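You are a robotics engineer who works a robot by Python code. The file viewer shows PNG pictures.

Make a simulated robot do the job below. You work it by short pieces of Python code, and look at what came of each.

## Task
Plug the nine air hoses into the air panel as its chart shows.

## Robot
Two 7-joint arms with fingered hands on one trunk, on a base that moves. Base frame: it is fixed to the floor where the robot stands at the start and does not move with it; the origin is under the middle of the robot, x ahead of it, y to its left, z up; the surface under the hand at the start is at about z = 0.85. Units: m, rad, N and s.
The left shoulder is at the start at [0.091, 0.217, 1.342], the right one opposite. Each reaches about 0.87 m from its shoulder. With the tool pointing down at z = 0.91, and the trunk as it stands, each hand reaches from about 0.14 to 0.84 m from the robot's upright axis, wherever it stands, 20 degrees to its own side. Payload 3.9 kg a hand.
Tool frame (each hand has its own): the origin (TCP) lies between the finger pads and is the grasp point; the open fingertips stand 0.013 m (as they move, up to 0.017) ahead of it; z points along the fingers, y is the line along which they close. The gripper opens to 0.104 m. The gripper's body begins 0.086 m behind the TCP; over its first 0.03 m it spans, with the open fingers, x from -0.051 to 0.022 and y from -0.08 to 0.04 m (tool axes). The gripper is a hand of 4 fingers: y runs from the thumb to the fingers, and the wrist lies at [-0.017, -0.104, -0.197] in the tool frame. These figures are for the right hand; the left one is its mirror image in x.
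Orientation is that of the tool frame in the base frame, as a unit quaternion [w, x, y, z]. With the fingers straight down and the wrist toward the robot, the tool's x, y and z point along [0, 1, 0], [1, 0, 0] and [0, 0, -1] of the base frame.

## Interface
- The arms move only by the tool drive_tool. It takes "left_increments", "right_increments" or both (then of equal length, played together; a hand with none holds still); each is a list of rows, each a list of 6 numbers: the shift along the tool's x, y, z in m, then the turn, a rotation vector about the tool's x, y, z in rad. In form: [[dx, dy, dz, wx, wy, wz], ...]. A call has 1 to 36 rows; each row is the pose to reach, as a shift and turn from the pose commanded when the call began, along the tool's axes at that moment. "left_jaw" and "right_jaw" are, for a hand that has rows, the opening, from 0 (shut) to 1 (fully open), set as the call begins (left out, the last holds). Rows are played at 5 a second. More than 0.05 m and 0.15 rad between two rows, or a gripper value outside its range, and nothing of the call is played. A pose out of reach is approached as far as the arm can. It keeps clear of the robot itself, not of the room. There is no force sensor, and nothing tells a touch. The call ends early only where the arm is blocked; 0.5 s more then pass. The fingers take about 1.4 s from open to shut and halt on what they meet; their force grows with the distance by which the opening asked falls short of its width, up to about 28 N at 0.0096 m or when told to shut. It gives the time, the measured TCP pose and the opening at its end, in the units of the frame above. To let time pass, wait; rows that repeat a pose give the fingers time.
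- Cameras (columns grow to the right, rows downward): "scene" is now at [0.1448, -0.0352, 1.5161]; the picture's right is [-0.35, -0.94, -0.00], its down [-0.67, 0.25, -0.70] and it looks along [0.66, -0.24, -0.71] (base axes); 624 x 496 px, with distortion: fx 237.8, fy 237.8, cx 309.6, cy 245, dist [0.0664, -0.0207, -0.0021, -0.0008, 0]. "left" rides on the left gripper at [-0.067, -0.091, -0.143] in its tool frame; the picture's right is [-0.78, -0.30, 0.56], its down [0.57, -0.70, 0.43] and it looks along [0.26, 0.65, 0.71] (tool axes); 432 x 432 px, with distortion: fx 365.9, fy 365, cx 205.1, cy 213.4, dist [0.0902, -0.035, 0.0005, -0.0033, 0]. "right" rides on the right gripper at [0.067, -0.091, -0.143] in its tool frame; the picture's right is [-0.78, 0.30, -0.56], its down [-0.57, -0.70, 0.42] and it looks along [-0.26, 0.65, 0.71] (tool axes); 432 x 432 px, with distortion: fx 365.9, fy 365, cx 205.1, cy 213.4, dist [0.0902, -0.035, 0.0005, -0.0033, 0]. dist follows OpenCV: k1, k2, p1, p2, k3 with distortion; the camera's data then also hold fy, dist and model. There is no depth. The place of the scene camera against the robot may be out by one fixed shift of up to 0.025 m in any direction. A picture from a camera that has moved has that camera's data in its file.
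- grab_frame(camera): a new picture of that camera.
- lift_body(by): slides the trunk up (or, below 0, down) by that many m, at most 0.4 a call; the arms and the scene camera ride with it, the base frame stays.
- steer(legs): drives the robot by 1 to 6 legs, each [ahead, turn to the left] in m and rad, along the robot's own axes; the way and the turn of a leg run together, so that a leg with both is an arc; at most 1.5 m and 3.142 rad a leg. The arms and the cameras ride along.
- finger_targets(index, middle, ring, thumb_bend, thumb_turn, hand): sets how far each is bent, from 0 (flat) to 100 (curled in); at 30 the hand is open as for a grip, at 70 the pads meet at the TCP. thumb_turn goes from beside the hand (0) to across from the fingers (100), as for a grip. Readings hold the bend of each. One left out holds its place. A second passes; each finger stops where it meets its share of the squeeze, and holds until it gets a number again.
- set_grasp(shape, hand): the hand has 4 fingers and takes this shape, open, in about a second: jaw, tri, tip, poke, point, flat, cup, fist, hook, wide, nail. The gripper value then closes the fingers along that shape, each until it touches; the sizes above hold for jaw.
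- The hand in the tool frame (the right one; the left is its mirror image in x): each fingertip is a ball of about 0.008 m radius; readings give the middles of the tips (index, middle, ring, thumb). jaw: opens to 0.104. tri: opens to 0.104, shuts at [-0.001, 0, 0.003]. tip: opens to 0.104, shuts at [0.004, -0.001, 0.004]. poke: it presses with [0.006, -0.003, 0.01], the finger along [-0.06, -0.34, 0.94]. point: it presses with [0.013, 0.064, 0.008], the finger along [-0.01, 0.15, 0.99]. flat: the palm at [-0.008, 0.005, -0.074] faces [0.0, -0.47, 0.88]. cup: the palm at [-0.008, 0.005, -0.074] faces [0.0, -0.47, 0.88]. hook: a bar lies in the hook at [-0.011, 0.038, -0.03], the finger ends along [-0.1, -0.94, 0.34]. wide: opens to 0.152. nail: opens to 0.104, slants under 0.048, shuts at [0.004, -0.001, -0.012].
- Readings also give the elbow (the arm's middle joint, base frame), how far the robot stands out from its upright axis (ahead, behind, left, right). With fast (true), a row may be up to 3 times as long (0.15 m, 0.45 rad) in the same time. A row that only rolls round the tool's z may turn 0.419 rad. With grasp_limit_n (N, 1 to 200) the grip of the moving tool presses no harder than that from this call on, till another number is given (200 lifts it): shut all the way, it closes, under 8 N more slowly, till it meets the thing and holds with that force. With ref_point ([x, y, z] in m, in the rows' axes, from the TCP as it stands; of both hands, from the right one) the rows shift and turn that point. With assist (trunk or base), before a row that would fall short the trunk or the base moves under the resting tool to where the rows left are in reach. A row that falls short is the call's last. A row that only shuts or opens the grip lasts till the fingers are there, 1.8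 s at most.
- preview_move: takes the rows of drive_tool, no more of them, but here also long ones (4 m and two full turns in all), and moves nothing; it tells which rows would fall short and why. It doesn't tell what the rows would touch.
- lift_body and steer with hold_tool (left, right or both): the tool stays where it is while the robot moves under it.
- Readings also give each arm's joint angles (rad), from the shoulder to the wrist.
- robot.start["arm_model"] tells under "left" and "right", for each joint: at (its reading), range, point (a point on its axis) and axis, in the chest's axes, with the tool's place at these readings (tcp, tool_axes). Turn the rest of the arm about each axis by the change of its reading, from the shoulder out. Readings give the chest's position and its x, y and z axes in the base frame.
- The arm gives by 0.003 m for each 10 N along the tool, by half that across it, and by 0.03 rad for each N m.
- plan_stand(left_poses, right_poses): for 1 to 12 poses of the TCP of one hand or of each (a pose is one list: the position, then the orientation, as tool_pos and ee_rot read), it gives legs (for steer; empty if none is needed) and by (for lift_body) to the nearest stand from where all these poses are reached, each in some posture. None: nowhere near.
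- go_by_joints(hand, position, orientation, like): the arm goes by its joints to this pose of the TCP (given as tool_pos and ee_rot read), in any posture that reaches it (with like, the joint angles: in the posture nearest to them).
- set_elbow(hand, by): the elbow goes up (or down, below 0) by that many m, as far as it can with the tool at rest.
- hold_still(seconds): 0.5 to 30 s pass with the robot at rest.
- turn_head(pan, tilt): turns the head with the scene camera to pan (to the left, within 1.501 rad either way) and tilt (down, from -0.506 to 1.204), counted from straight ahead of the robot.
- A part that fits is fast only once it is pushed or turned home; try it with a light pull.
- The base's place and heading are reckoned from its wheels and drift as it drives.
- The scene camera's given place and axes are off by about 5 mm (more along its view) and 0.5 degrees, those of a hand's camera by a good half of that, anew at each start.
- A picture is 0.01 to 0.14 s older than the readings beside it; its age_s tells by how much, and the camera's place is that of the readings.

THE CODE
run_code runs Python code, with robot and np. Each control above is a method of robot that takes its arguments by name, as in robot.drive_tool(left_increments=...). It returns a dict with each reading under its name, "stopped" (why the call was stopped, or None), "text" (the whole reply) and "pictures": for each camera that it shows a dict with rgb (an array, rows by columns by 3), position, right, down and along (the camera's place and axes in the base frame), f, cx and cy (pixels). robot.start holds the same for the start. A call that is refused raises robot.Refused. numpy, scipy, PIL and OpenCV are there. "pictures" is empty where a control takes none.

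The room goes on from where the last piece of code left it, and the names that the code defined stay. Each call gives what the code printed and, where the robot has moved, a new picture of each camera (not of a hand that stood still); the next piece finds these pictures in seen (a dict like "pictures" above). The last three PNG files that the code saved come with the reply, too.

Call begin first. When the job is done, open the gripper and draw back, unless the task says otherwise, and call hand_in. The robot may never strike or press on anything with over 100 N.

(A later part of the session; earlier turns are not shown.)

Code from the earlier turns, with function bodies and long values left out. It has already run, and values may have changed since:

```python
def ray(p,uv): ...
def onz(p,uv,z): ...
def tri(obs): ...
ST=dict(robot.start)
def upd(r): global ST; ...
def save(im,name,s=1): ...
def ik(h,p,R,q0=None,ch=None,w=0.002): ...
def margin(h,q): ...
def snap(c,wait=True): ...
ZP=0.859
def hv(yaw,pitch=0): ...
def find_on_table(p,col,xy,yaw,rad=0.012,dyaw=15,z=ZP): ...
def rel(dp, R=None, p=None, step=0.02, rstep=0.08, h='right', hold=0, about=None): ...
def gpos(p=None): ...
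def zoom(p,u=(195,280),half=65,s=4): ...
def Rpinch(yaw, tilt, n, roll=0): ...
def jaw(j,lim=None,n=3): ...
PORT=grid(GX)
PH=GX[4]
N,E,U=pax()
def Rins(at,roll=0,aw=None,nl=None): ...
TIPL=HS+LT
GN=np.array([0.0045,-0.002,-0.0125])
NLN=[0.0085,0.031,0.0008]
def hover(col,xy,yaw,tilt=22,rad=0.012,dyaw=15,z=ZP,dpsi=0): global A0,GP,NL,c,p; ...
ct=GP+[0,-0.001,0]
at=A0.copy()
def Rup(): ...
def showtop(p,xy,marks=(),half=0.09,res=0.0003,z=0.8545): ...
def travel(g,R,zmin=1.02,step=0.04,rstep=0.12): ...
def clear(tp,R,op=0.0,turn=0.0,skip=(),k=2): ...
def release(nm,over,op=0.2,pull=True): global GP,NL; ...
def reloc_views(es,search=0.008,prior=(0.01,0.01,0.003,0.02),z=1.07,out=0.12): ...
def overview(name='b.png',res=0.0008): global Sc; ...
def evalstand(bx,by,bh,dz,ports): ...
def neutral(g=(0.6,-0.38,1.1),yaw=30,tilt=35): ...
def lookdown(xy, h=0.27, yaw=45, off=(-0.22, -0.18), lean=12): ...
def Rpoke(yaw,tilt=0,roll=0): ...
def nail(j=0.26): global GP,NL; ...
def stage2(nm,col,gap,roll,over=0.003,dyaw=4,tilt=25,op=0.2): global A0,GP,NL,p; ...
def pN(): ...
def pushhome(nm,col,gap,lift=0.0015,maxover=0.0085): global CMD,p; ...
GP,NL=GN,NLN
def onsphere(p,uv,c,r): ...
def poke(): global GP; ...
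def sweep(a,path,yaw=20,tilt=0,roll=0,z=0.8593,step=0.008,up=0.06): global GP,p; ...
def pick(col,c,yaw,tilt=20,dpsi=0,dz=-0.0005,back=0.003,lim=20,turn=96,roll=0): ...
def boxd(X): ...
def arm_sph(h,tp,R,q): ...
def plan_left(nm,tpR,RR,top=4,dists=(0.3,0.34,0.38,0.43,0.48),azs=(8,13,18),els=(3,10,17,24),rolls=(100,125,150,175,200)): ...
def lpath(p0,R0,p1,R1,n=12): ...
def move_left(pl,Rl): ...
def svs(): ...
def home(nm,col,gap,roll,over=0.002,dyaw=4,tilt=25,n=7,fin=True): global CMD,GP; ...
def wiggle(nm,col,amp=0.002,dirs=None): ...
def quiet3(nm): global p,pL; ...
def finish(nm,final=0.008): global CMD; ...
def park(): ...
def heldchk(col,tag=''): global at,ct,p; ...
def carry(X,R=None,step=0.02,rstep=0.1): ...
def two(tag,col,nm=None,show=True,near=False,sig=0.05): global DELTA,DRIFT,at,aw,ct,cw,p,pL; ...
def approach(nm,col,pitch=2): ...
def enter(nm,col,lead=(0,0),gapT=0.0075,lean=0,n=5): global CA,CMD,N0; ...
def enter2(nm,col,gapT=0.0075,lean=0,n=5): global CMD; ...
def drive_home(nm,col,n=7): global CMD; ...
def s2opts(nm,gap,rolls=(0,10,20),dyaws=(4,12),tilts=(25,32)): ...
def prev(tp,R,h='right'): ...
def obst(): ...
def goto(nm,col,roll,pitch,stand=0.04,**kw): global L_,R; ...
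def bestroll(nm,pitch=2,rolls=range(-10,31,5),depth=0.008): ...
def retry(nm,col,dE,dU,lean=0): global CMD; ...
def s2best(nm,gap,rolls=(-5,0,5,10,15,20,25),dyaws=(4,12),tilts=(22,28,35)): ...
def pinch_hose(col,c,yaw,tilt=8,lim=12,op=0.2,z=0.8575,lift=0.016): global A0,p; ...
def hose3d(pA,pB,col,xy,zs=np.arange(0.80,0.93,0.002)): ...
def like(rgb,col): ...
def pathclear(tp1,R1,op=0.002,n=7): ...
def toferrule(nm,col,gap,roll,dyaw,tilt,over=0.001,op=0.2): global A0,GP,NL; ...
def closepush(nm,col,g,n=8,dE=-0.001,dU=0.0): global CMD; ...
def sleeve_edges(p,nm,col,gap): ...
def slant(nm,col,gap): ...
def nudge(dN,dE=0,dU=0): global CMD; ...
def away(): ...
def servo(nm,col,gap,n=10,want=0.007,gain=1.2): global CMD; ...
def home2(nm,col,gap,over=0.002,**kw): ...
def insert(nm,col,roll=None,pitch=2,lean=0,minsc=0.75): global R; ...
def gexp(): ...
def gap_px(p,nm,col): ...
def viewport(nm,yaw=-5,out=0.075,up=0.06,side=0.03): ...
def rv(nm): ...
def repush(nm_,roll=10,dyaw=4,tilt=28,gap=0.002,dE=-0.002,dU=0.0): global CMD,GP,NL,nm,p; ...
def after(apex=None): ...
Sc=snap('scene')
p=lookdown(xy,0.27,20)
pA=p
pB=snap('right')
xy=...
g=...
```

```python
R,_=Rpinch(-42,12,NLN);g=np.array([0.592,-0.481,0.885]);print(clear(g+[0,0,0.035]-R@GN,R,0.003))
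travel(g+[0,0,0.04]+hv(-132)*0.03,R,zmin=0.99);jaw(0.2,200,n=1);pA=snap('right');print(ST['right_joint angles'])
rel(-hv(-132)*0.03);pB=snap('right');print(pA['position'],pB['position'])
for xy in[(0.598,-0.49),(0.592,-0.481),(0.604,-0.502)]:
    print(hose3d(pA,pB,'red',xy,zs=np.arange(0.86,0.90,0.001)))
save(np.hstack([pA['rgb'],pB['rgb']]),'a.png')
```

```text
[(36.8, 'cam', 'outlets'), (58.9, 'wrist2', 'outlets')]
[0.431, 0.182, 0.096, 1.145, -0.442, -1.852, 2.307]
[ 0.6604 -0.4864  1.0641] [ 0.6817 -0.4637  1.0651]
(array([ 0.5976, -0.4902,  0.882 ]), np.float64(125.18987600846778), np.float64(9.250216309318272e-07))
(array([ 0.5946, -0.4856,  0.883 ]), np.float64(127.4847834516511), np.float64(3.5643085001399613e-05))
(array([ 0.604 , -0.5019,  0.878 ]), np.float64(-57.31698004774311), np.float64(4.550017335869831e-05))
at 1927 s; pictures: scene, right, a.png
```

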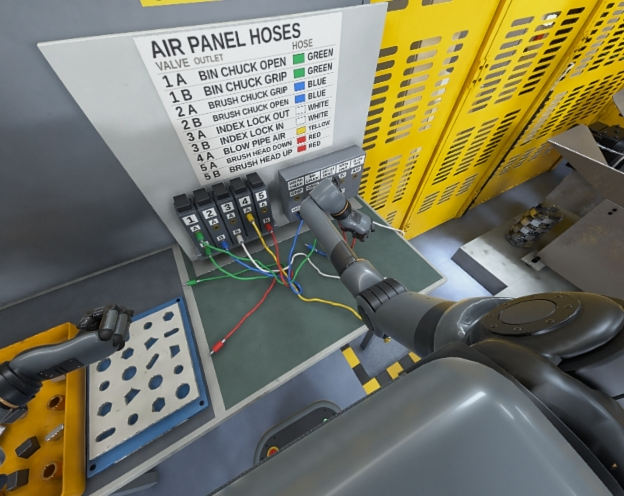

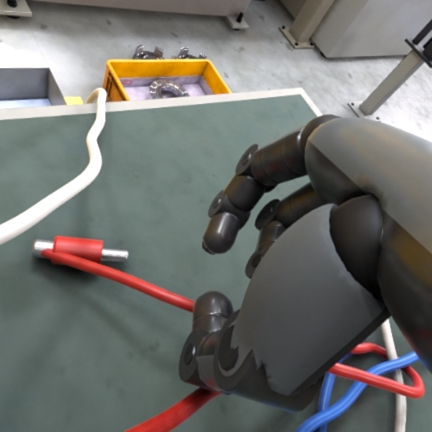

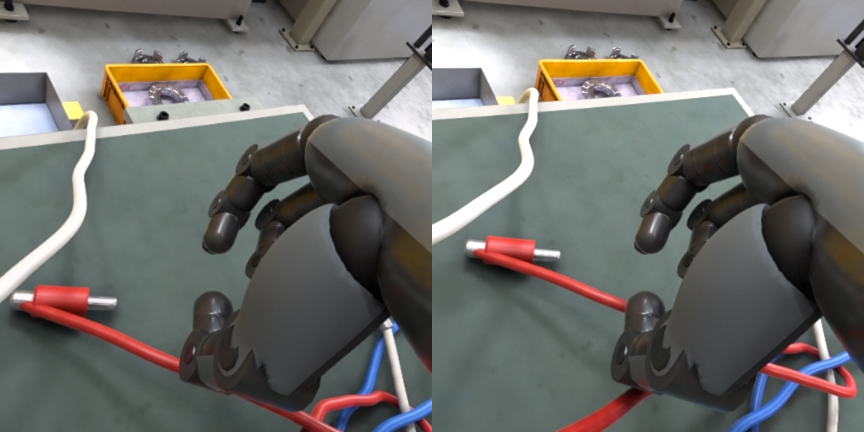

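```python
save(pinch_hose('red',(0.6005,-0.4955),-44,tilt=10,z=0.881,lift=0.02,op=0.2),'a.png');print(clear(p['tp'],p['tR']))
```

```text
clear [(20.7, 'cam', 'outlets'), (37.4, 'wrist2', 'outlets')]
[ 0.0006  0.0017 -0.0003]
0.0 [ 0.0083  0.004  -0.0113  0.0003 -0.0124 -0.0125] [0.581, 0.176, 0.103, 0.867, -0.407, -1.789, 2.398]
[(20.3, 'cam', 'outlets'), (37.0, 'wrist2', 'outlets')]
at 1934 s; pictures: scene, right, a.png
```

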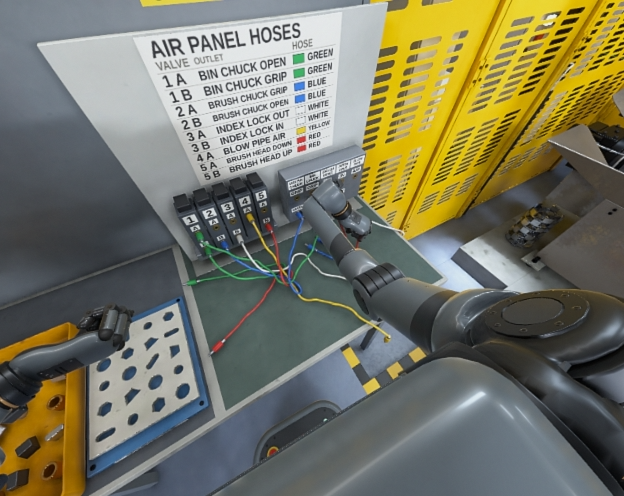

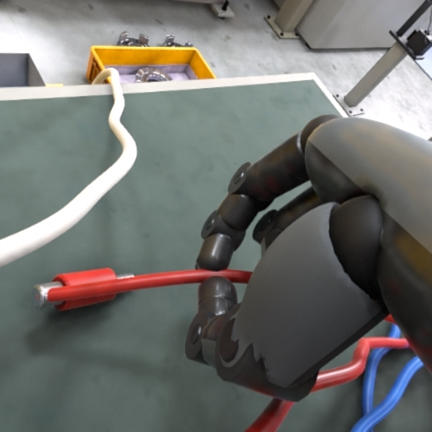

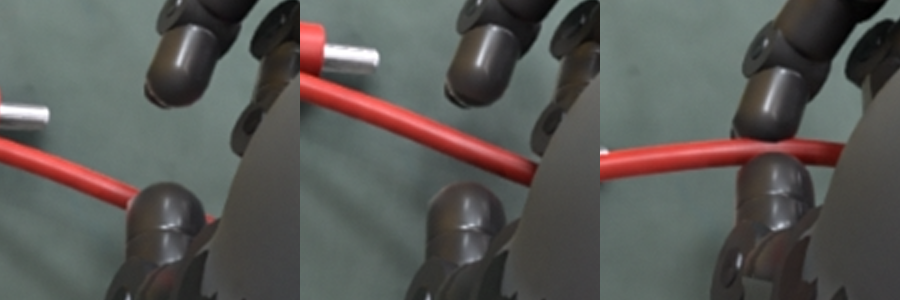

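```python
R,_=Rpinch(-30,12,NLN);rel(np.array([0.565,-0.475,0.945])-gpos(),R,about=GP,step=0.012);p=snap('right');i0=p['rgb']
R,_=Rpinch(0,14,NLN);rel(np.array([0.52,-0.42,0.985])-gpos(),R,about=GP,step=0.012,rstep=0.08);p=snap('right');save(np.hstack([i0,p['rgb']]),'a.png');print(ST['right_joint angles'])
```

```text
STOPPED: stopped in row 7 (right hand): the arm was blocked; the commanded pose is now the measured one
[-0.024, 0.195, -0.112, 1.899, -0.466, -1.773, 1.778]
at 1940 s; pictures: scene, right, a.png
```

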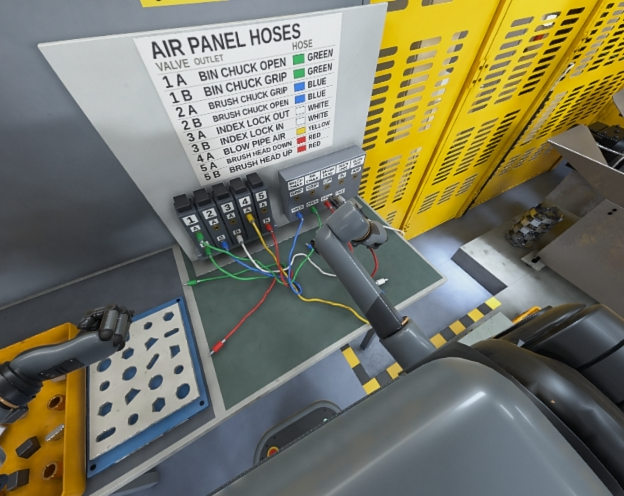

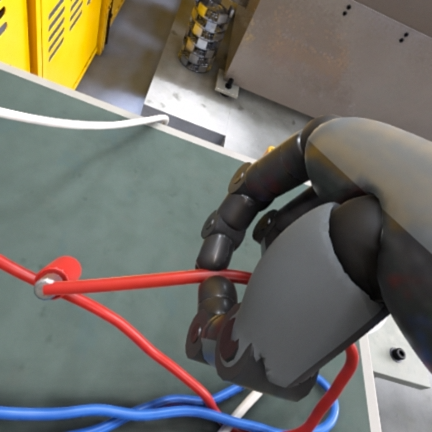

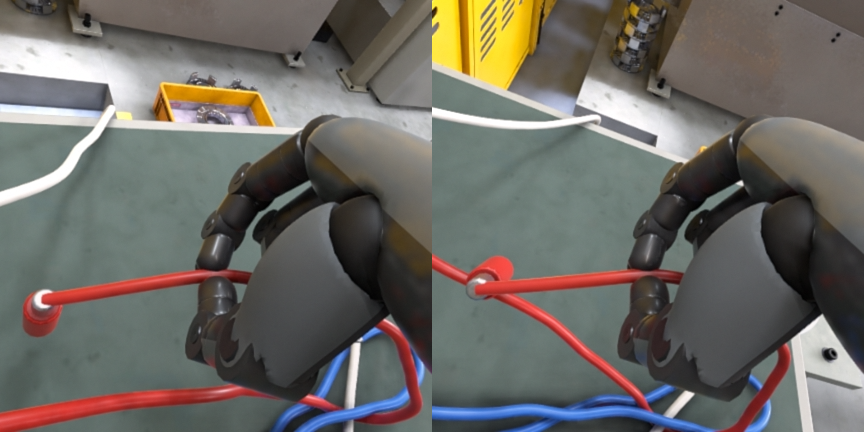

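```python
print(gpos(),ST['right_elbow'],ST['t']); print(ST['text'][:1500]); print(ST.keys())
```

```text
[ 0.5234 -0.4265  0.9813] [0.1736, -0.2467, 1.0586] 1939.7
taken
dict_keys(['stopped', 'text', 't', 'left_tool_pos', 'left_ee_rot', 'left_gripper_width', 'left_shape', 'left_bend', 'left_fingertips', 'left_joint angles', 'left_elbow', 'right_tool_pos', 'right_ee_rot', 'right_gripper_width', 'right_shape', 'right_bend', 'right_fingertips', 'right_joint angles', 'right_elbow', 'trunk travel left (down, up)', 'robot x, y, heading', 'stands out', 'chest position', 'chest axes', 'head pan, tilt', 'pictures', 'arm_model', "right joints allow a turn about the tool's z of", 'taken', "left joints allow a turn about the tool's z of", 'left hand out of reach, approached as far as the arm can', 'right hand out of reach, approached as far as the arm can', 'stopped in row 7 (right hand)'])
at 1940 s; pictures: none, as the robot has not moved
```

```python
r=upd(robot.set_elbow(hand='right',by=0.05));print(ST['right_elbow'],ST['right_joint angles'],gpos())
p=snap('right');save(p,'a.png')
```

```text
[0.1523, -0.3626, 1.1066] [0.003, 0.656, -0.372, 1.983, -0.03, -1.869, 2.178] [ 0.5235 -0.4262  0.9811]
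at 1942 s; pictures: scene, a.png
```

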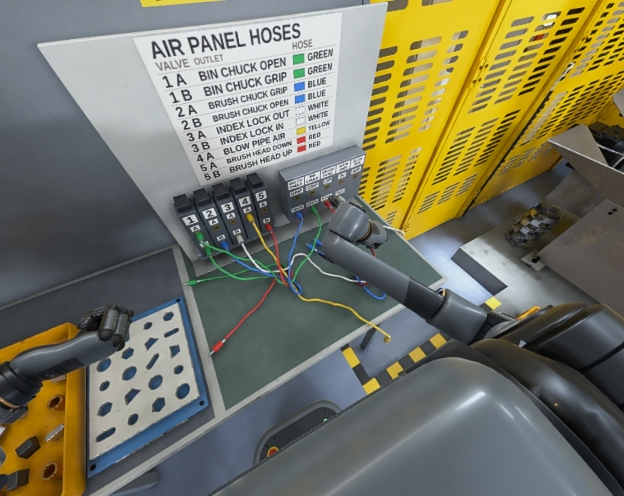

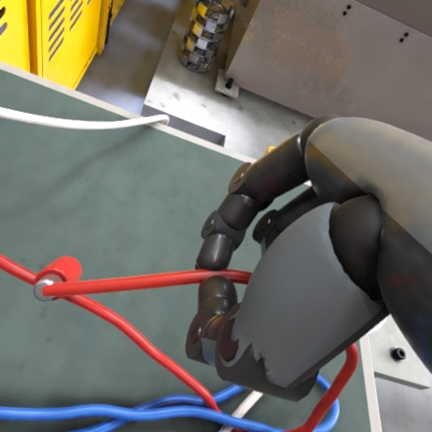

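```python
upd(robot.lift_body(by=0.1,hold_tool='right'));print(ST['chest position'],ST['right_elbow'],gpos())
R,_=Rpinch(45,14,NLN);rel(np.array([0.505,-0.33,0.985])-gpos(),R,about=GP,step=0.015,rstep=0.09);p=snap('right');i0=p['rgb'];print(ST['right_elbow'],ST['right_joint angles'])
R,_=Rpinch(88,12,NLN);rel(np.array([0.50,-0.21,0.975])-gpos(),R,about=GP,step=0.015,rstep=0.09);p=snap('right');save(np.hstack([i0,p['rgb']]),'a.png');print(ST['right_elbow'],ST['right_joint angles'])
```

```text
[0.1364, 0.0421, 1.4405] [0.1535, -0.3454, 1.1975] [ 0.5236 -0.4257  0.9803]
[0.0838, -0.3953, 1.2492] [-0.209, 0.901, -0.653, 2.039, -0.136, -1.15, 1.913]
[0.1155, -0.4137, 1.2651] [-0.061, 1.0, -0.93, 2.079, -0.119, -0.827, 1.499]
at 1951 s; pictures: scene, right, left, a.png
```

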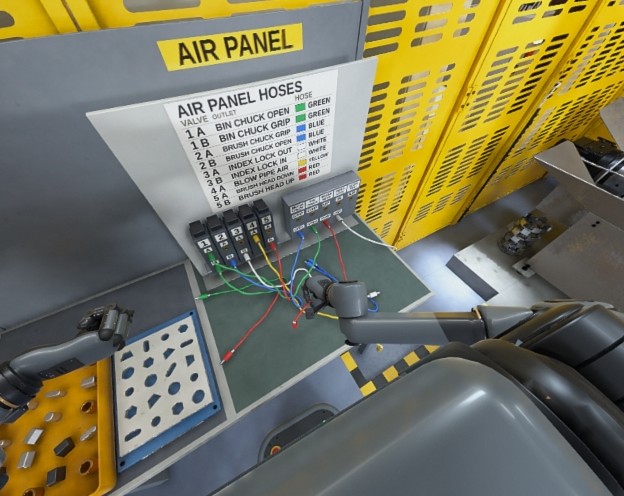

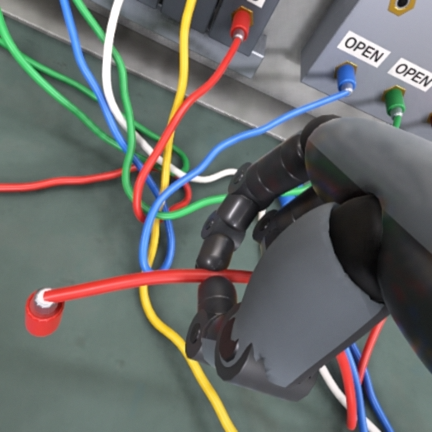

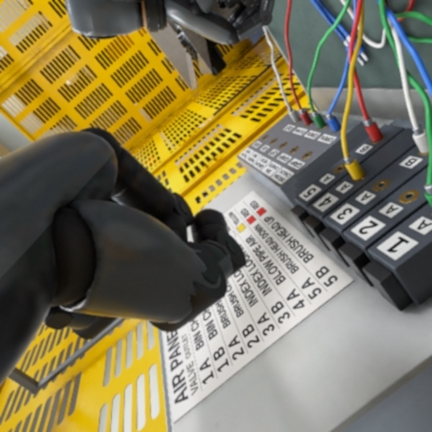

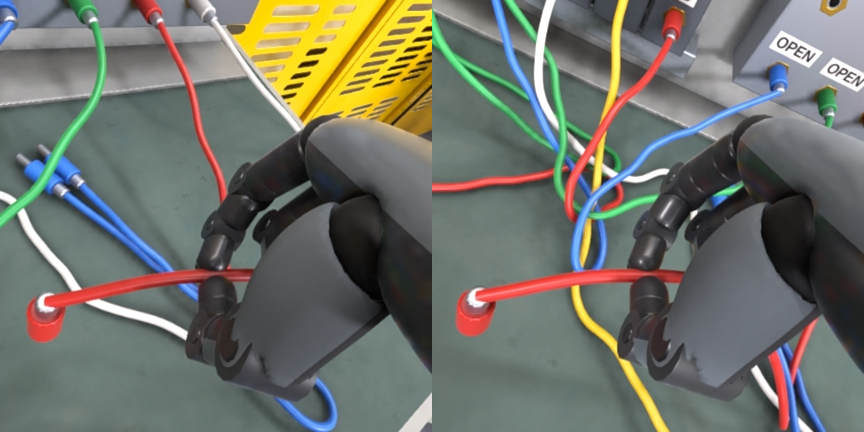

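```python
d=ray(p,np.array([45.,297.]));o=p['position'];g=gpos(p);b_=(o-g)@d
for L in(0.06,0.07,0.08):
    s=np.sqrt(b_**2-((o-g)@(o-g)-L**2));print(L,[np.round(o+d*t-g,3) for t in(-b_-s,-b_+s)])
Sc=snap('scene');save(zoom(Sc,(305,315),40,8),'a.png')
```

```text
code240:4: RuntimeWarning: invalid value encountered in sqrt
  s=np.sqrt(b_**2-((o-g)@(o-g)-L**2));print(L,[np.round(o+d*t-g,3) for t in(-b_-s,-b_+s)])
0.06 [array([nan, nan, nan]), array([nan, nan, nan])]
0.07 [array([-0.026,  0.064,  0.011]), array([-0.015,  0.066, -0.018])]
0.08 [array([-0.034,  0.063,  0.036]), array([-0.007,  0.067, -0.043])]
at 1952 s; pictures: scene, a.png
```

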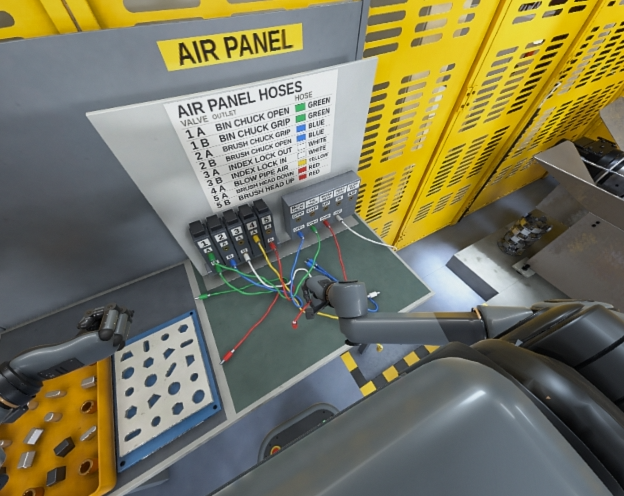

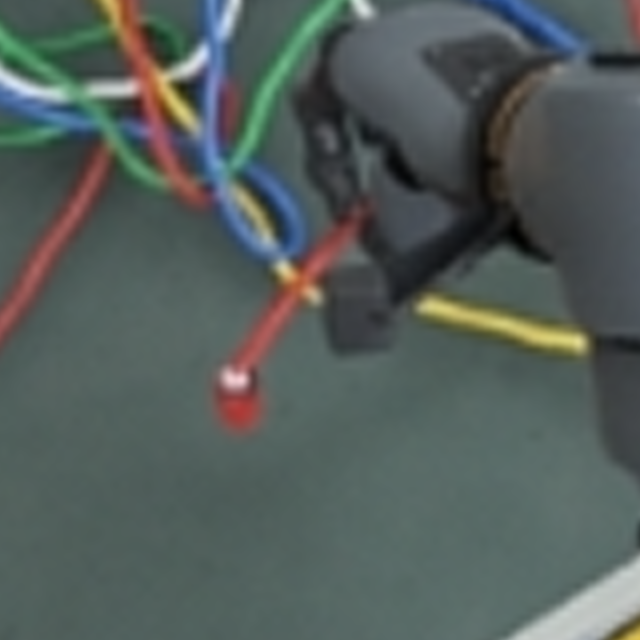

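```python
F,e=tri([(p,np.array([45.,297.])),(Sc,np.array([294.0,321.8]))]);off=F-gpos(p);print(F,off,e)
def laydown(off,xy,hd,zp=0.866):
    # xy: where the tip touches down; hd: wanted heading
    global p
    T=np.r_[xy,0.851]
    g0=T+[0,0,0.052+0.006]-off;rel(np.r_[g0[:2],gpos()[2]]-gpos(),step=0.015);rel(g0-gpos(),step=0.012);hold=robot.hold_still(seconds=1.0);p=snap('right');o=[p['rgb']]
    for a in(80,60,35,10):
        a=np.radians(a);g=T-hv(hd)*(0.05*np.cos(a)+0.004*(1.5-a))+[0,0,0.05*np.sin(a)]-off;g[2]=max(g[2],zp);rel(g-gpos(),step=0.008)
    rel(-hv(hd)*0.008+[0,0,zp-gpos()[2]],step=0.008);p=snap('right');o.append(p['rgb']);return np.hstack(o)
save(laydown(off,(0.478,-0.075),88),'a.png');print(gpos())
```

```text
[ 0.4863 -0.1433  0.9527] [-0.0138  0.066  -0.0212] [array([ 0.4, -1.3]), array([0.1, 0.2])]
[ 0.4907 -0.2029  0.8659]
at 1962 s; pictures: scene, right, a.png
```

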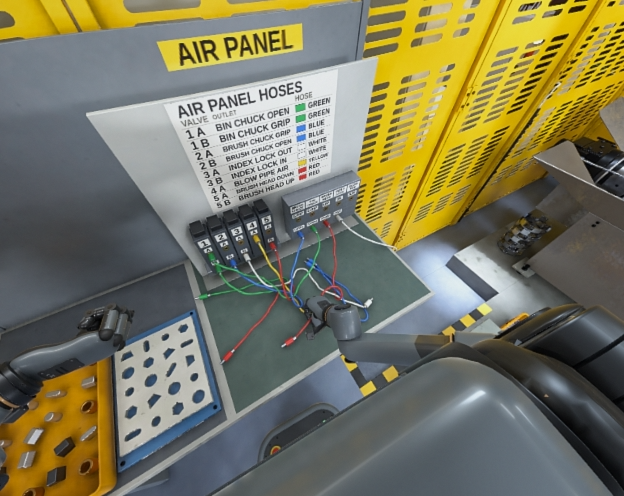

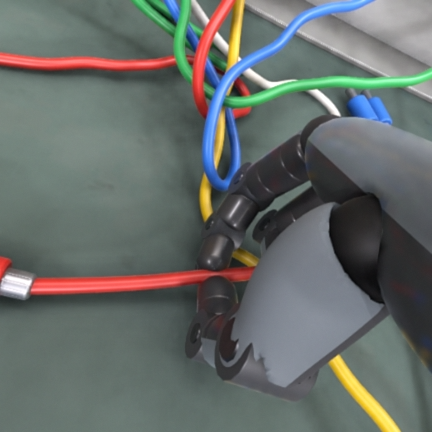

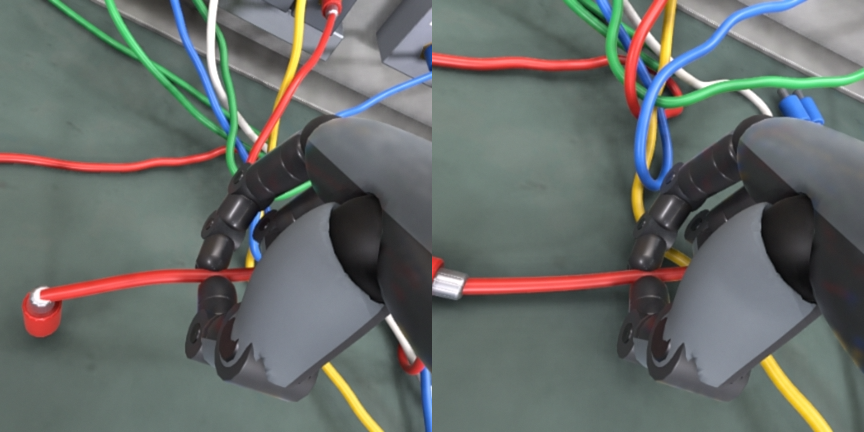

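```python
jaw(0.3,200);rel([0,0,0.05],step=0.012);jaw(0.26,n=1);col='red'
Sc=snap('scene');save(zoom(Sc,(300,320),60,6),'b.png')
c,yaw,sc_=hover(col,(0.476,-0.108),92,20,0.021,22);save(zoom(p,(195,255),120,2),'a.png')
```

```text
hover [ 0.4563 -0.1272  0.859 ] 70.4 0.01 [-0.086, 0.813, -1.03, 1.85, -0.258, -0.609, 1.562]
at 1970 s; pictures: scene, right, b.png, a.png
```

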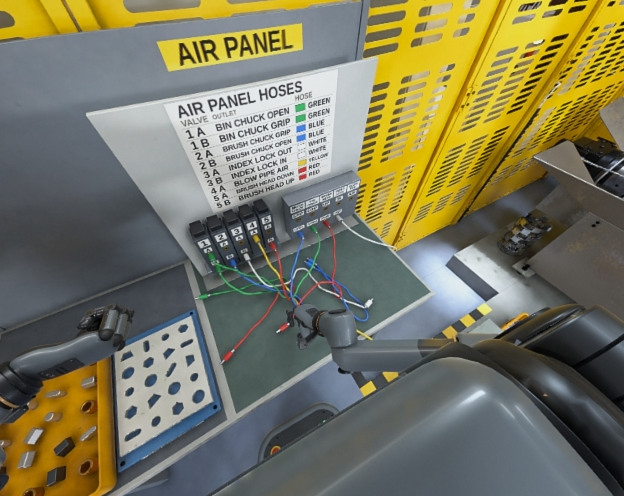

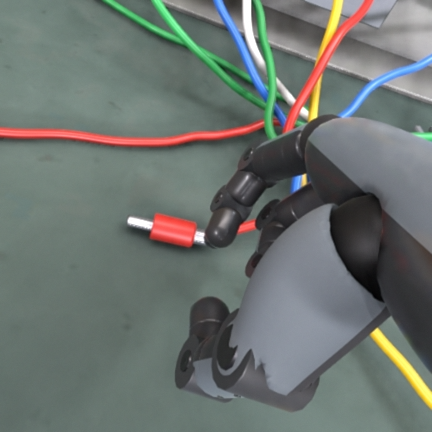

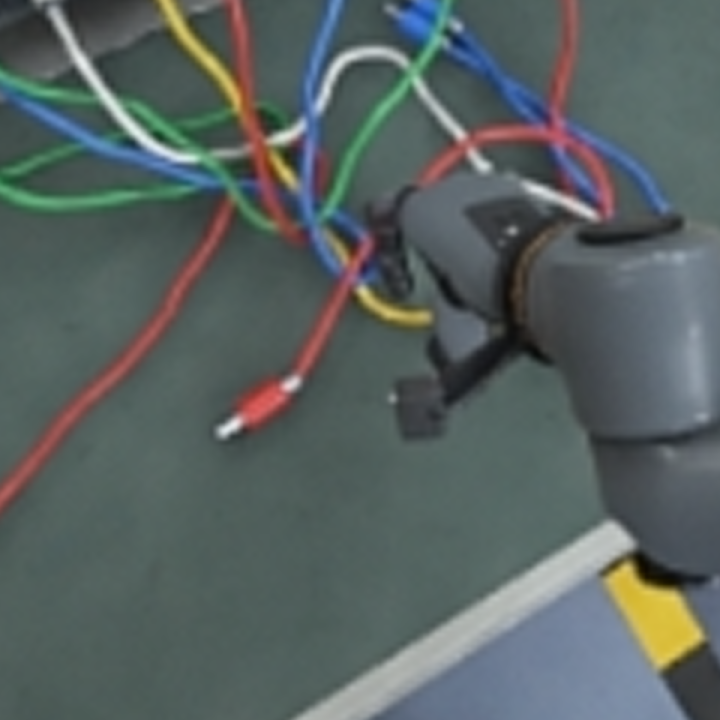

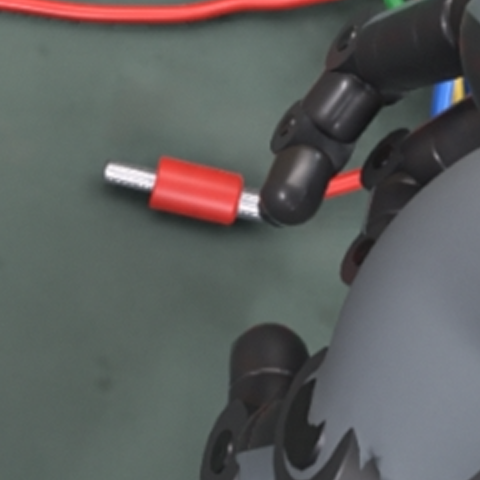

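```python
def frompx(p,sl,tip):
    a=onz(p,np.array(sl,float),ZP);b=onz(p,np.array(tip,float),ZP);return a[:2],np.degrees(np.arctan2(*(b-a)[[1,0]]))
xy,yw=frompx(p,(174,231),(129,221));print(xy,yw)
c,yaw,sc_=hover(col,xy,yw,20,0.009,10);save(zoom(p,(195,255),120,2),'a.png')
```

```text
[ 0.5228 -0.1211] 89.44744229022278
hover [ 0.524  -0.1183  0.859 ] 89.5 0.85 [0.03, 0.773, -1.031, 1.772, -0.154, -0.644, 1.559]
at 1973 s; pictures: scene, right, a.png
```

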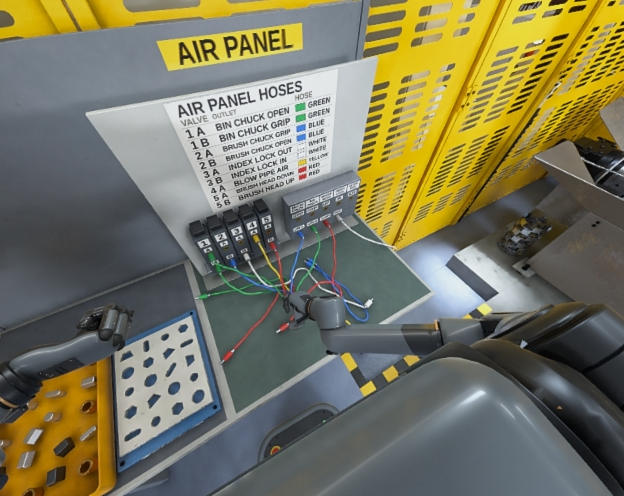

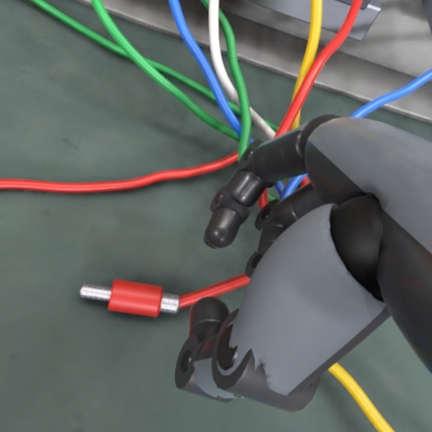

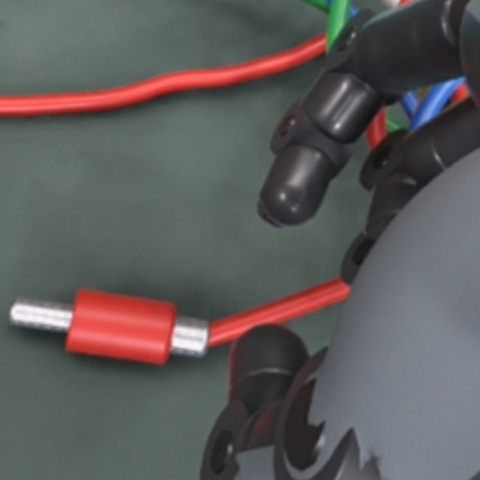

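```python
pick(col,c,yaw,22,0,back=0.005,lim=26,turn=97.5)
```

```text
clear [(180.9, 'ixPIP', '3B'), (185.6, 'ixMCP', '3B')] 0.91
down 0.83 [-0.0063 -0.0003  0.001 ] [0.0, 0.611, -1.016, 1.567, -0.265, -0.529, 1.587]
held 0.87 [18.1 -1.4 -9.6] [ 7.1 15.1] ahead 8.8 up -1.0 gap 25.7 0.0116
[ 0.0082  0.0085 -0.0108  0.0117 -0.0169 -0.0127]
at 1982 s; pictures: scene, right, a.png
```

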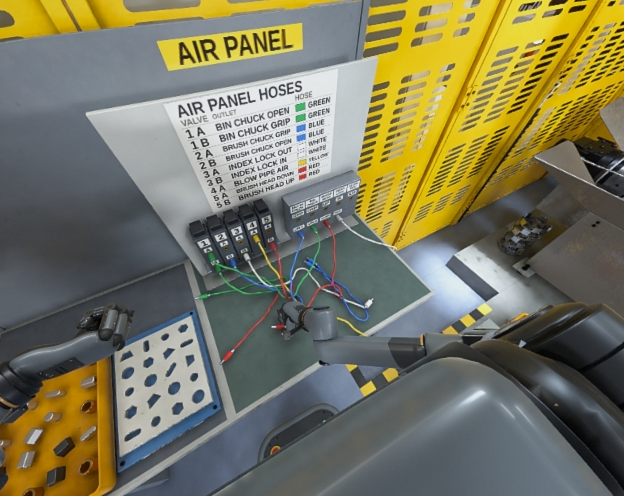

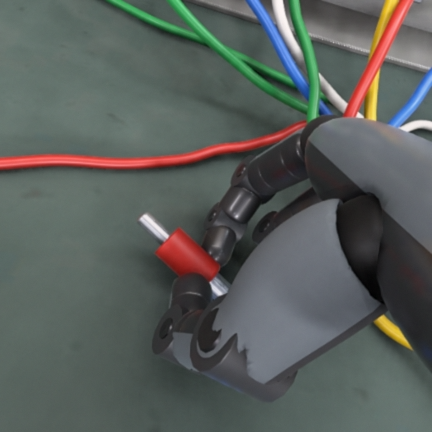

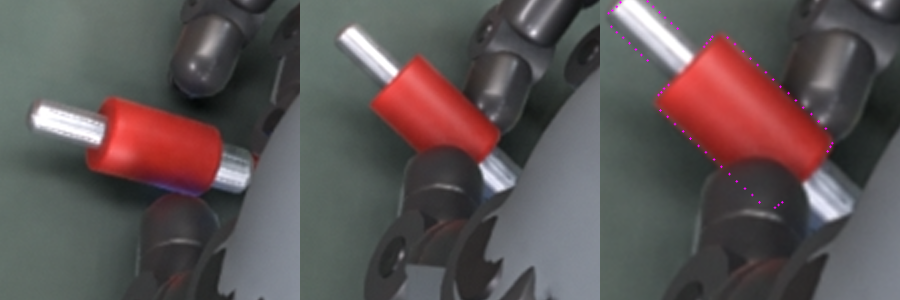

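```python
rel([0,0,-0.0095],step=0.005);jaw(0.26,200);GP,NL=GN,NLN;p=snap('right');i0=zoom(p,(195,275),75,2)
rel([0,0,0.016],step=0.008);p=snap('right');c,yaw,sc_=find_on_table(p,col,c+[0,0.004,0],yaw-5,0.009,15);print(c,yaw,sc_,gpos(p))
save(np.hstack([i0,zoom(p,(195,275),75,2)]),'a.png')
```

```text
[ 0.5142 -0.1096  0.859 ] 102.86989607487715 0.8804522752761841 [ 0.5234 -0.1216  0.8743]
at 1988 s; pictures: scene, right, a.png
```

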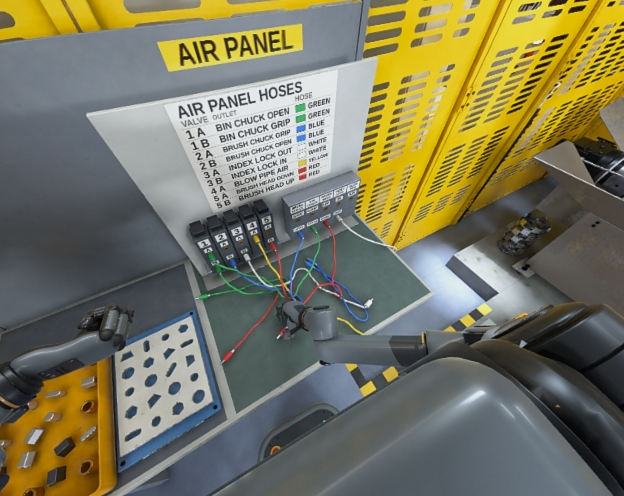

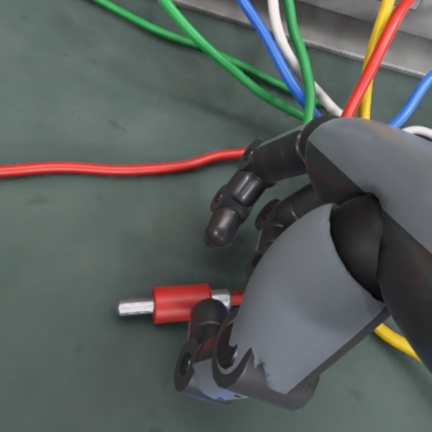

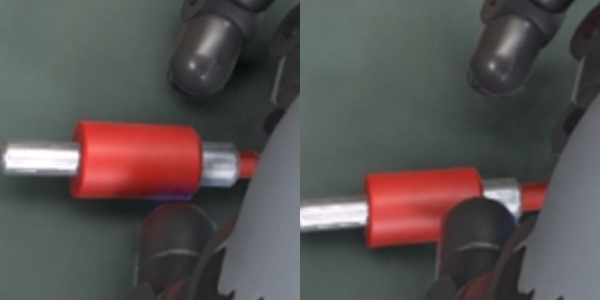

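```python
pick(col,c,yaw,21,0,back=0.002,lim=26,turn=97.5)
```

```text
clear [(188.5, 'ixPIP', '3B'), (190.1, 'ixMCP', '3B')] 0.92
down 0.89 [-0.0014  0.0006  0.0001] [0.145, 0.707, -1.178, 1.58, -0.087, -0.44, 1.428]
held 0.88 [ 10.5  -3.5 -12.8] [11.2  9.7] ahead 0.9 up 1.0 gap 27.2 0.0116
[ 0.0076  0.0088 -0.0105  0.0117 -0.0179 -0.0137]
at 1996 s; pictures: scene, right, a.png
```

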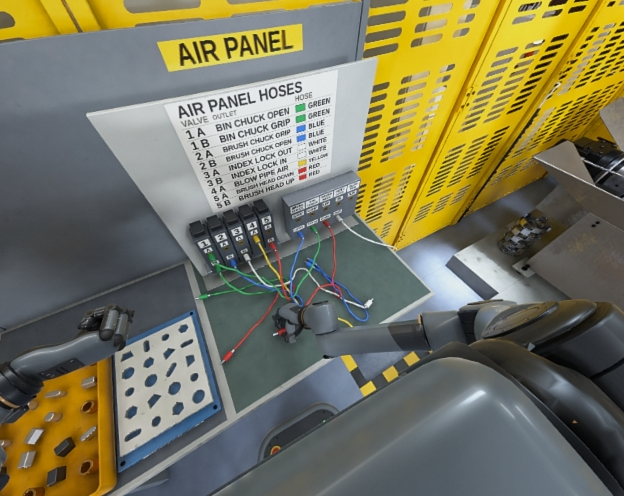

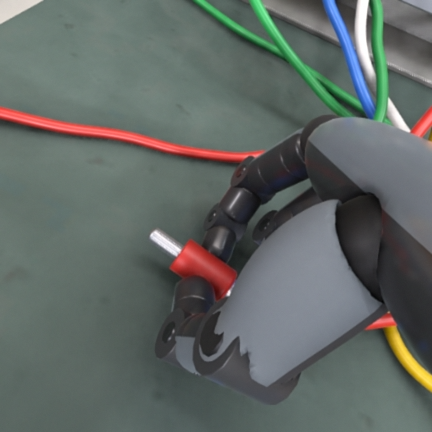

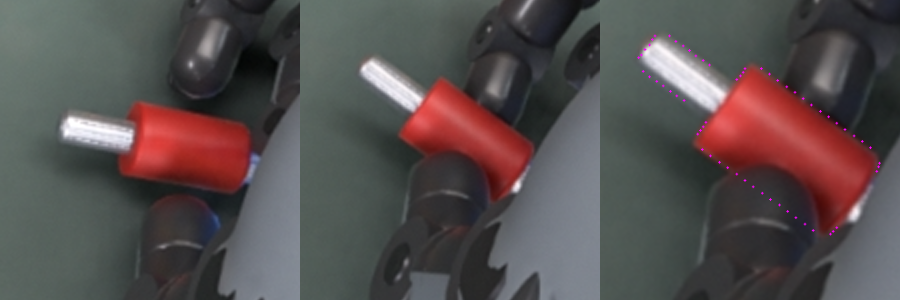

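```python
nm='5A';vs=[];ims=[]
carry([0.53,-0.15,0.97],Rins(at,5,hv(85,2)),step=0.015);o=[heldchk(col)]
carry([0.60,-0.21,1.03],Rins(at,8,hv(35,2)),step=0.015);o.append(heldchk(col));print(ST['right_elbow'],ST['right_joint angles'])
carry(PORT[nm]-N*0.10+U*0.005,Rins(at,10,hv(np.degrees(PH),2)),step=0.012);o.append(heldchk(col));print(ST['right_elbow'],ST['right_joint angles'])
save(np.hstack(o),'a.png');print(bestroll(nm,2))
```

```text
held  2001.7 0.85 [13.   5.4] ahead 1.3 up 0.4 gap 26.2 [ 0.53  -0.153  0.969]
held  2004.8 0.88 [12.2  6.4] ahead 1.2 up 0.5 gap 26.2 [ 0.595 -0.211  1.03 ]
[0.2071, -0.4009, 1.2448] [0.255, 0.838, -0.951, 2.019, 0.08, -1.312, 1.918]
held  2007.7 0.85 [12.6  7.1] ahead 1.2 up 0.4 gap 26.2 [ 0.674 -0.226  1.024]
[0.2926, -0.3115, 1.2068] [0.466, 0.438, -0.857, 1.574, 0.105, -1.705, 2.346]
[((-2.4, 'thIP', '4A'), -10), ((-2.3, 'thIP', '4A'), -5), ((-1.4, 'thIP', '4A'), 0), ((0.2, 'thIP', '4A'), 5), ((2.4, 'thIP', '4A'), 10), ((4.9, 'thIP', '4A'), 15), ((7.6, 'thIP', '4A'), 20), ((10.5, 'thIP', '4A'), 25), ((11.0, 'ixDIP', 'valves'), 30)]
25
at 2008 s; pictures: scene, right, a.png
```

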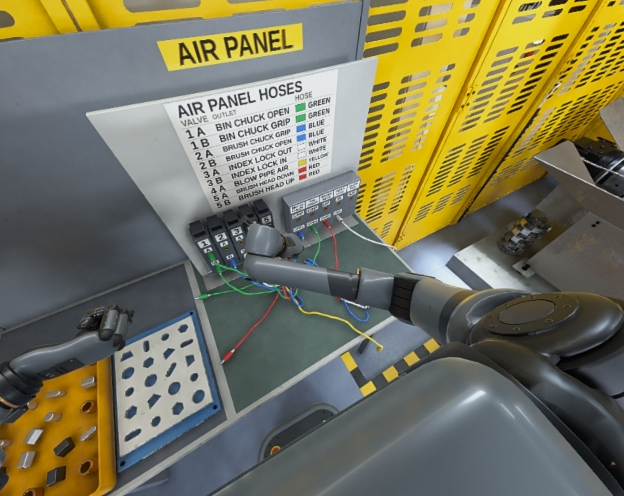

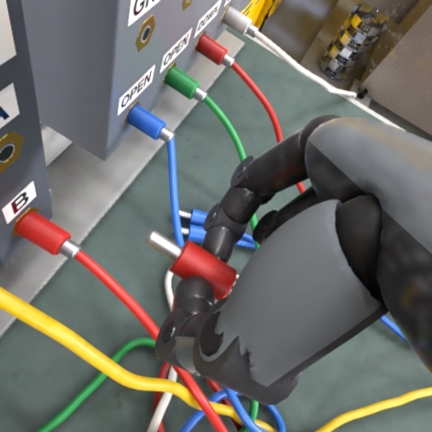

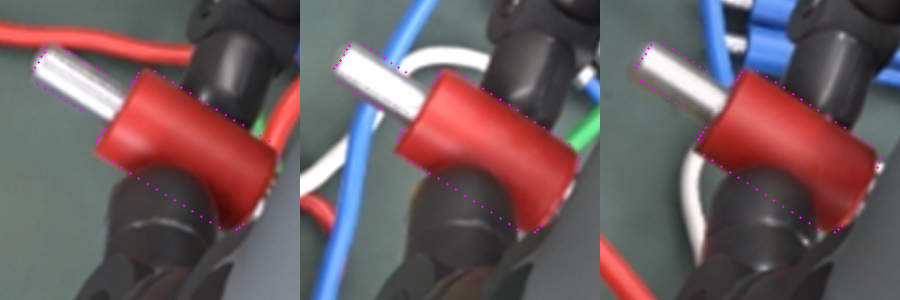

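```python
upd(robot.lift_body(by=-0.1,hold_tool='right'));print(ST['chest position'],ST['right_elbow'])
roll=22
sc_=goto(nm,col,roll,2,stand=0.035);print(sc_)
if sc_: save(ims[-1],'a.png')
```

```text
[0.1353, 0.0419, 1.3424] [0.3102, -0.3211, 1.1268]
clear at 8mm [(8.8, 'thIP', '4A'), (11.5, 'ixDIP', 'valves'), (11.8, 'index', 'valves')] margin 0.36
(0.3, 13, 17, 125) [0.027 0.095 0.042] 0.71 [ 0.63  0.51 -0.54  1.68  1.54 -0.82 -2.3 ]
(0.3, 13, 17, 150) [0.049 0.093 0.039] 0.32 [ 0.58  0.61 -0.64  1.8   1.54 -0.7  -2.68]
left direct [0.027 0.086 0.045]
standoff 2019.3 1 1 tip [-35.6  -0.3   5.7] dir [ 0.1 15.7] sc 1.41 [-0.2  1.9] ahead 1.4 up 0.1 gap 26.2 drift [-0.2  6.6]
[0.536, 0.442, -0.628, 1.677, 0.283, -1.761, 2.218]
1.4063103199005127
at 2020 s; pictures: scene, right, left, a.png
```

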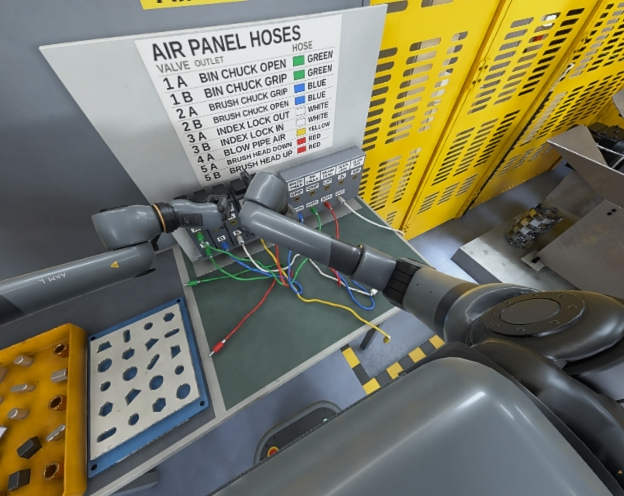

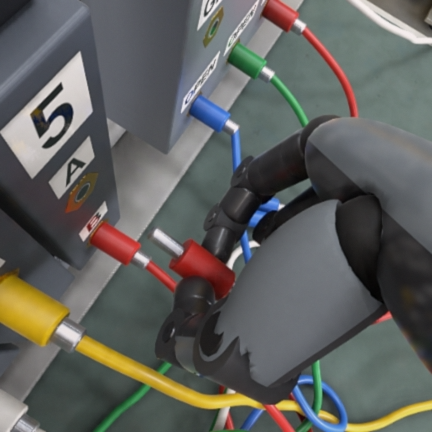

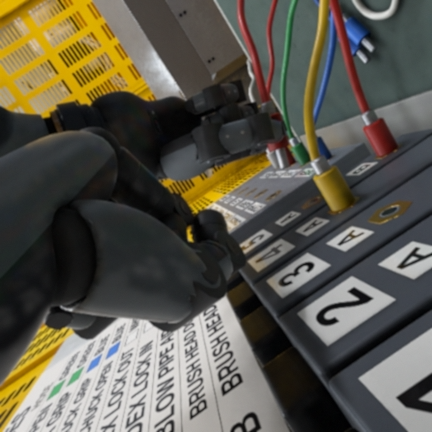

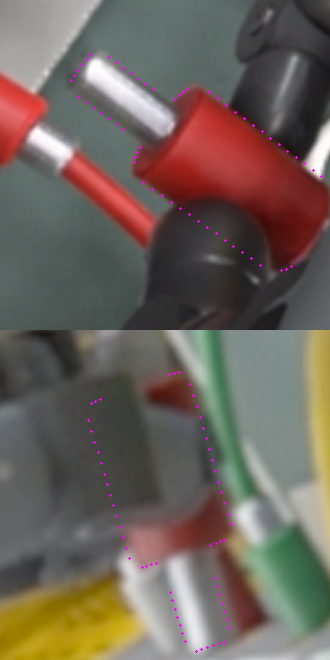

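```python
Sc=snap('scene');save(zoom(Sc,(325,265),65,6),'a.png')
for pt in(2,5,8):
    print(pt);bestroll(nm,pt,(10,15,20,25,30))
R=Rins(at,roll,hv(np.degrees(PH),2));print(clear(PORT[nm]+N*0.008-R@(ct+TIPL*at),R,0,0.008,k=8))
two('again',col,nm,sig=0,show=True)
```

```text
2
[((2.4, 'thIP', '4A'), 10), ((5.0, 'thIP', '4A'), 15), ((7.0, 'cam', 'plate'), 20), ((7.1, 'cam', 'plate'), 25), ((7.2, 'cam', 'plate'), 30)]
5
[((1.5, 'thIP', '4A'), 10), ((4.0, 'thIP', '4A'), 15), ((6.8, 'thIP', '4A'), 20), ((9.8, 'thIP', '4A'), 25), ((12.2, 'ixDIP', 'valves'), 30)]
8
[((0.8, 'thIP', '4A'), 10), ((3.1, 'thIP', '4A'), 15), ((5.8, 'thIP', '4A'), 20), ((8.7, 'thIP', '4A'), 25), ((11.6, 'ixDIP', 'valves'), 30)]
[(7.0, 'cam', 'plate'), (8.9, 'palm', 'valves'), (8.9, 'thB', 'valves'), (9.0, 'thIP', '4A'), (12.9, 'thMCP', 'valves'), (13.2, 'ixDIP', 'valves'), (13.4, 'thIP', 'valves'), (13.5, 'index', 'valves')]
again 2021.0 1 1 tip [-35.6  -0.1   5.7] dir [-0.1 15.9] sc 1.4 [-0.4  2. ] ahead 1.4 up -0.0 gap 26.2 drift [ 0.1 -0.1]
at 2021 s; pictures: scene, a.png
```

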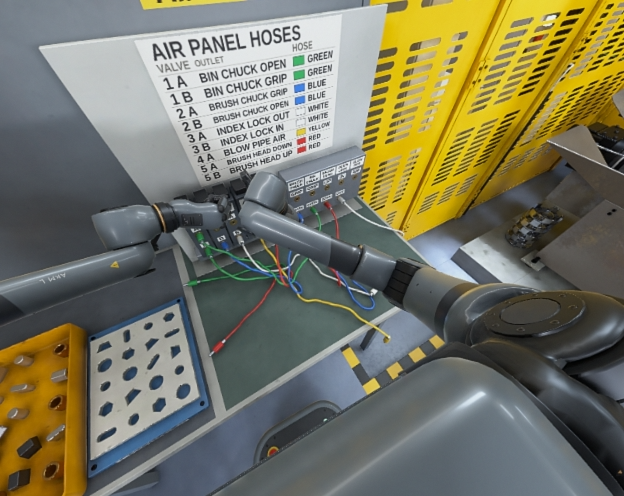

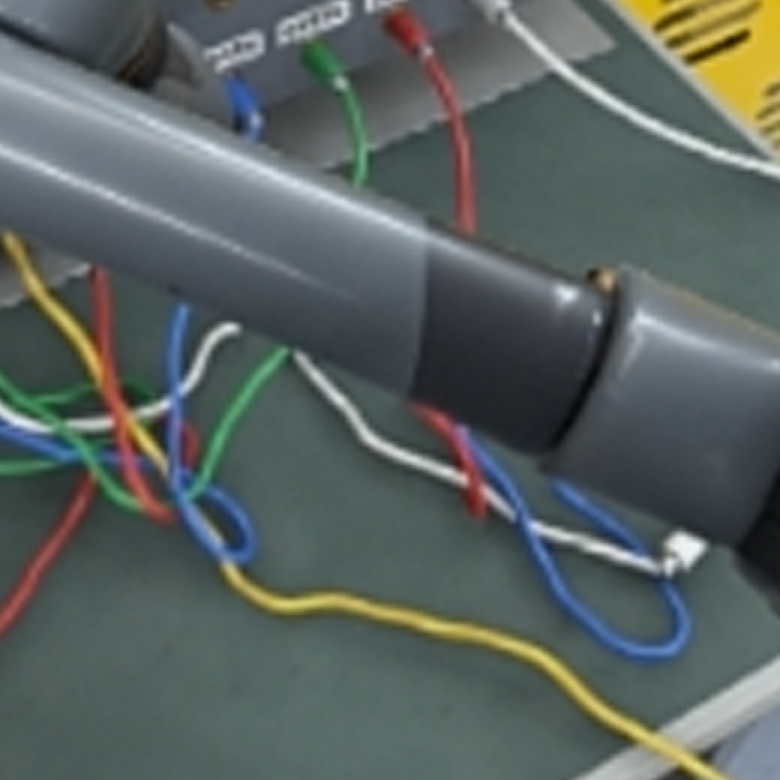

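```python
g=insert(nm,col,roll);print(g);save(np.vstack(vs[-4:]),'a.png')
```

```text
pitch 2 [(6.8, 'cam', 'plate'), (8.7, 'palm', 'valves')]
near 2023.1 None None tip [-13.1  -0.7   1.2] dir [0.  4.2] sc 1.17 [-2.5  1.4] ahead 1.3 up 0.1 gap 26.2 drift [0.  1.3]
mouth 2024.6 None None tip [-5.1  0.7  0.4] dir [-1.   5.2] sc 1.14 [-3.7  2. ] ahead 1.2 up 0.1 gap 26.2 drift [0.5 0.4]
clear in [(7.8, 'cam', 'plate'), (8.3, 'thIP', '4A')]
  in: gap 23.0 depth 2.8 over 0.2 lat [-1.3 -2.6] [(6.9, 'thIP', '4A')]
  in: gap 27.2 depth 4.5 over 0.8 lat [ 0.4 -0.3] [(9.6, 'thIP', '4A')]
  in: gap 32.4 depth 7.7 over 1.6 lat [0.2 0.3] [(7.0, 'cam', 'plate')]
  in: gap 32.8 depth 10.0 over 2.7 lat [0.5 0.5] [(4.6, 'cam', 'plate')]
32.8
at 2030 s; pictures: scene, right, a.png
```

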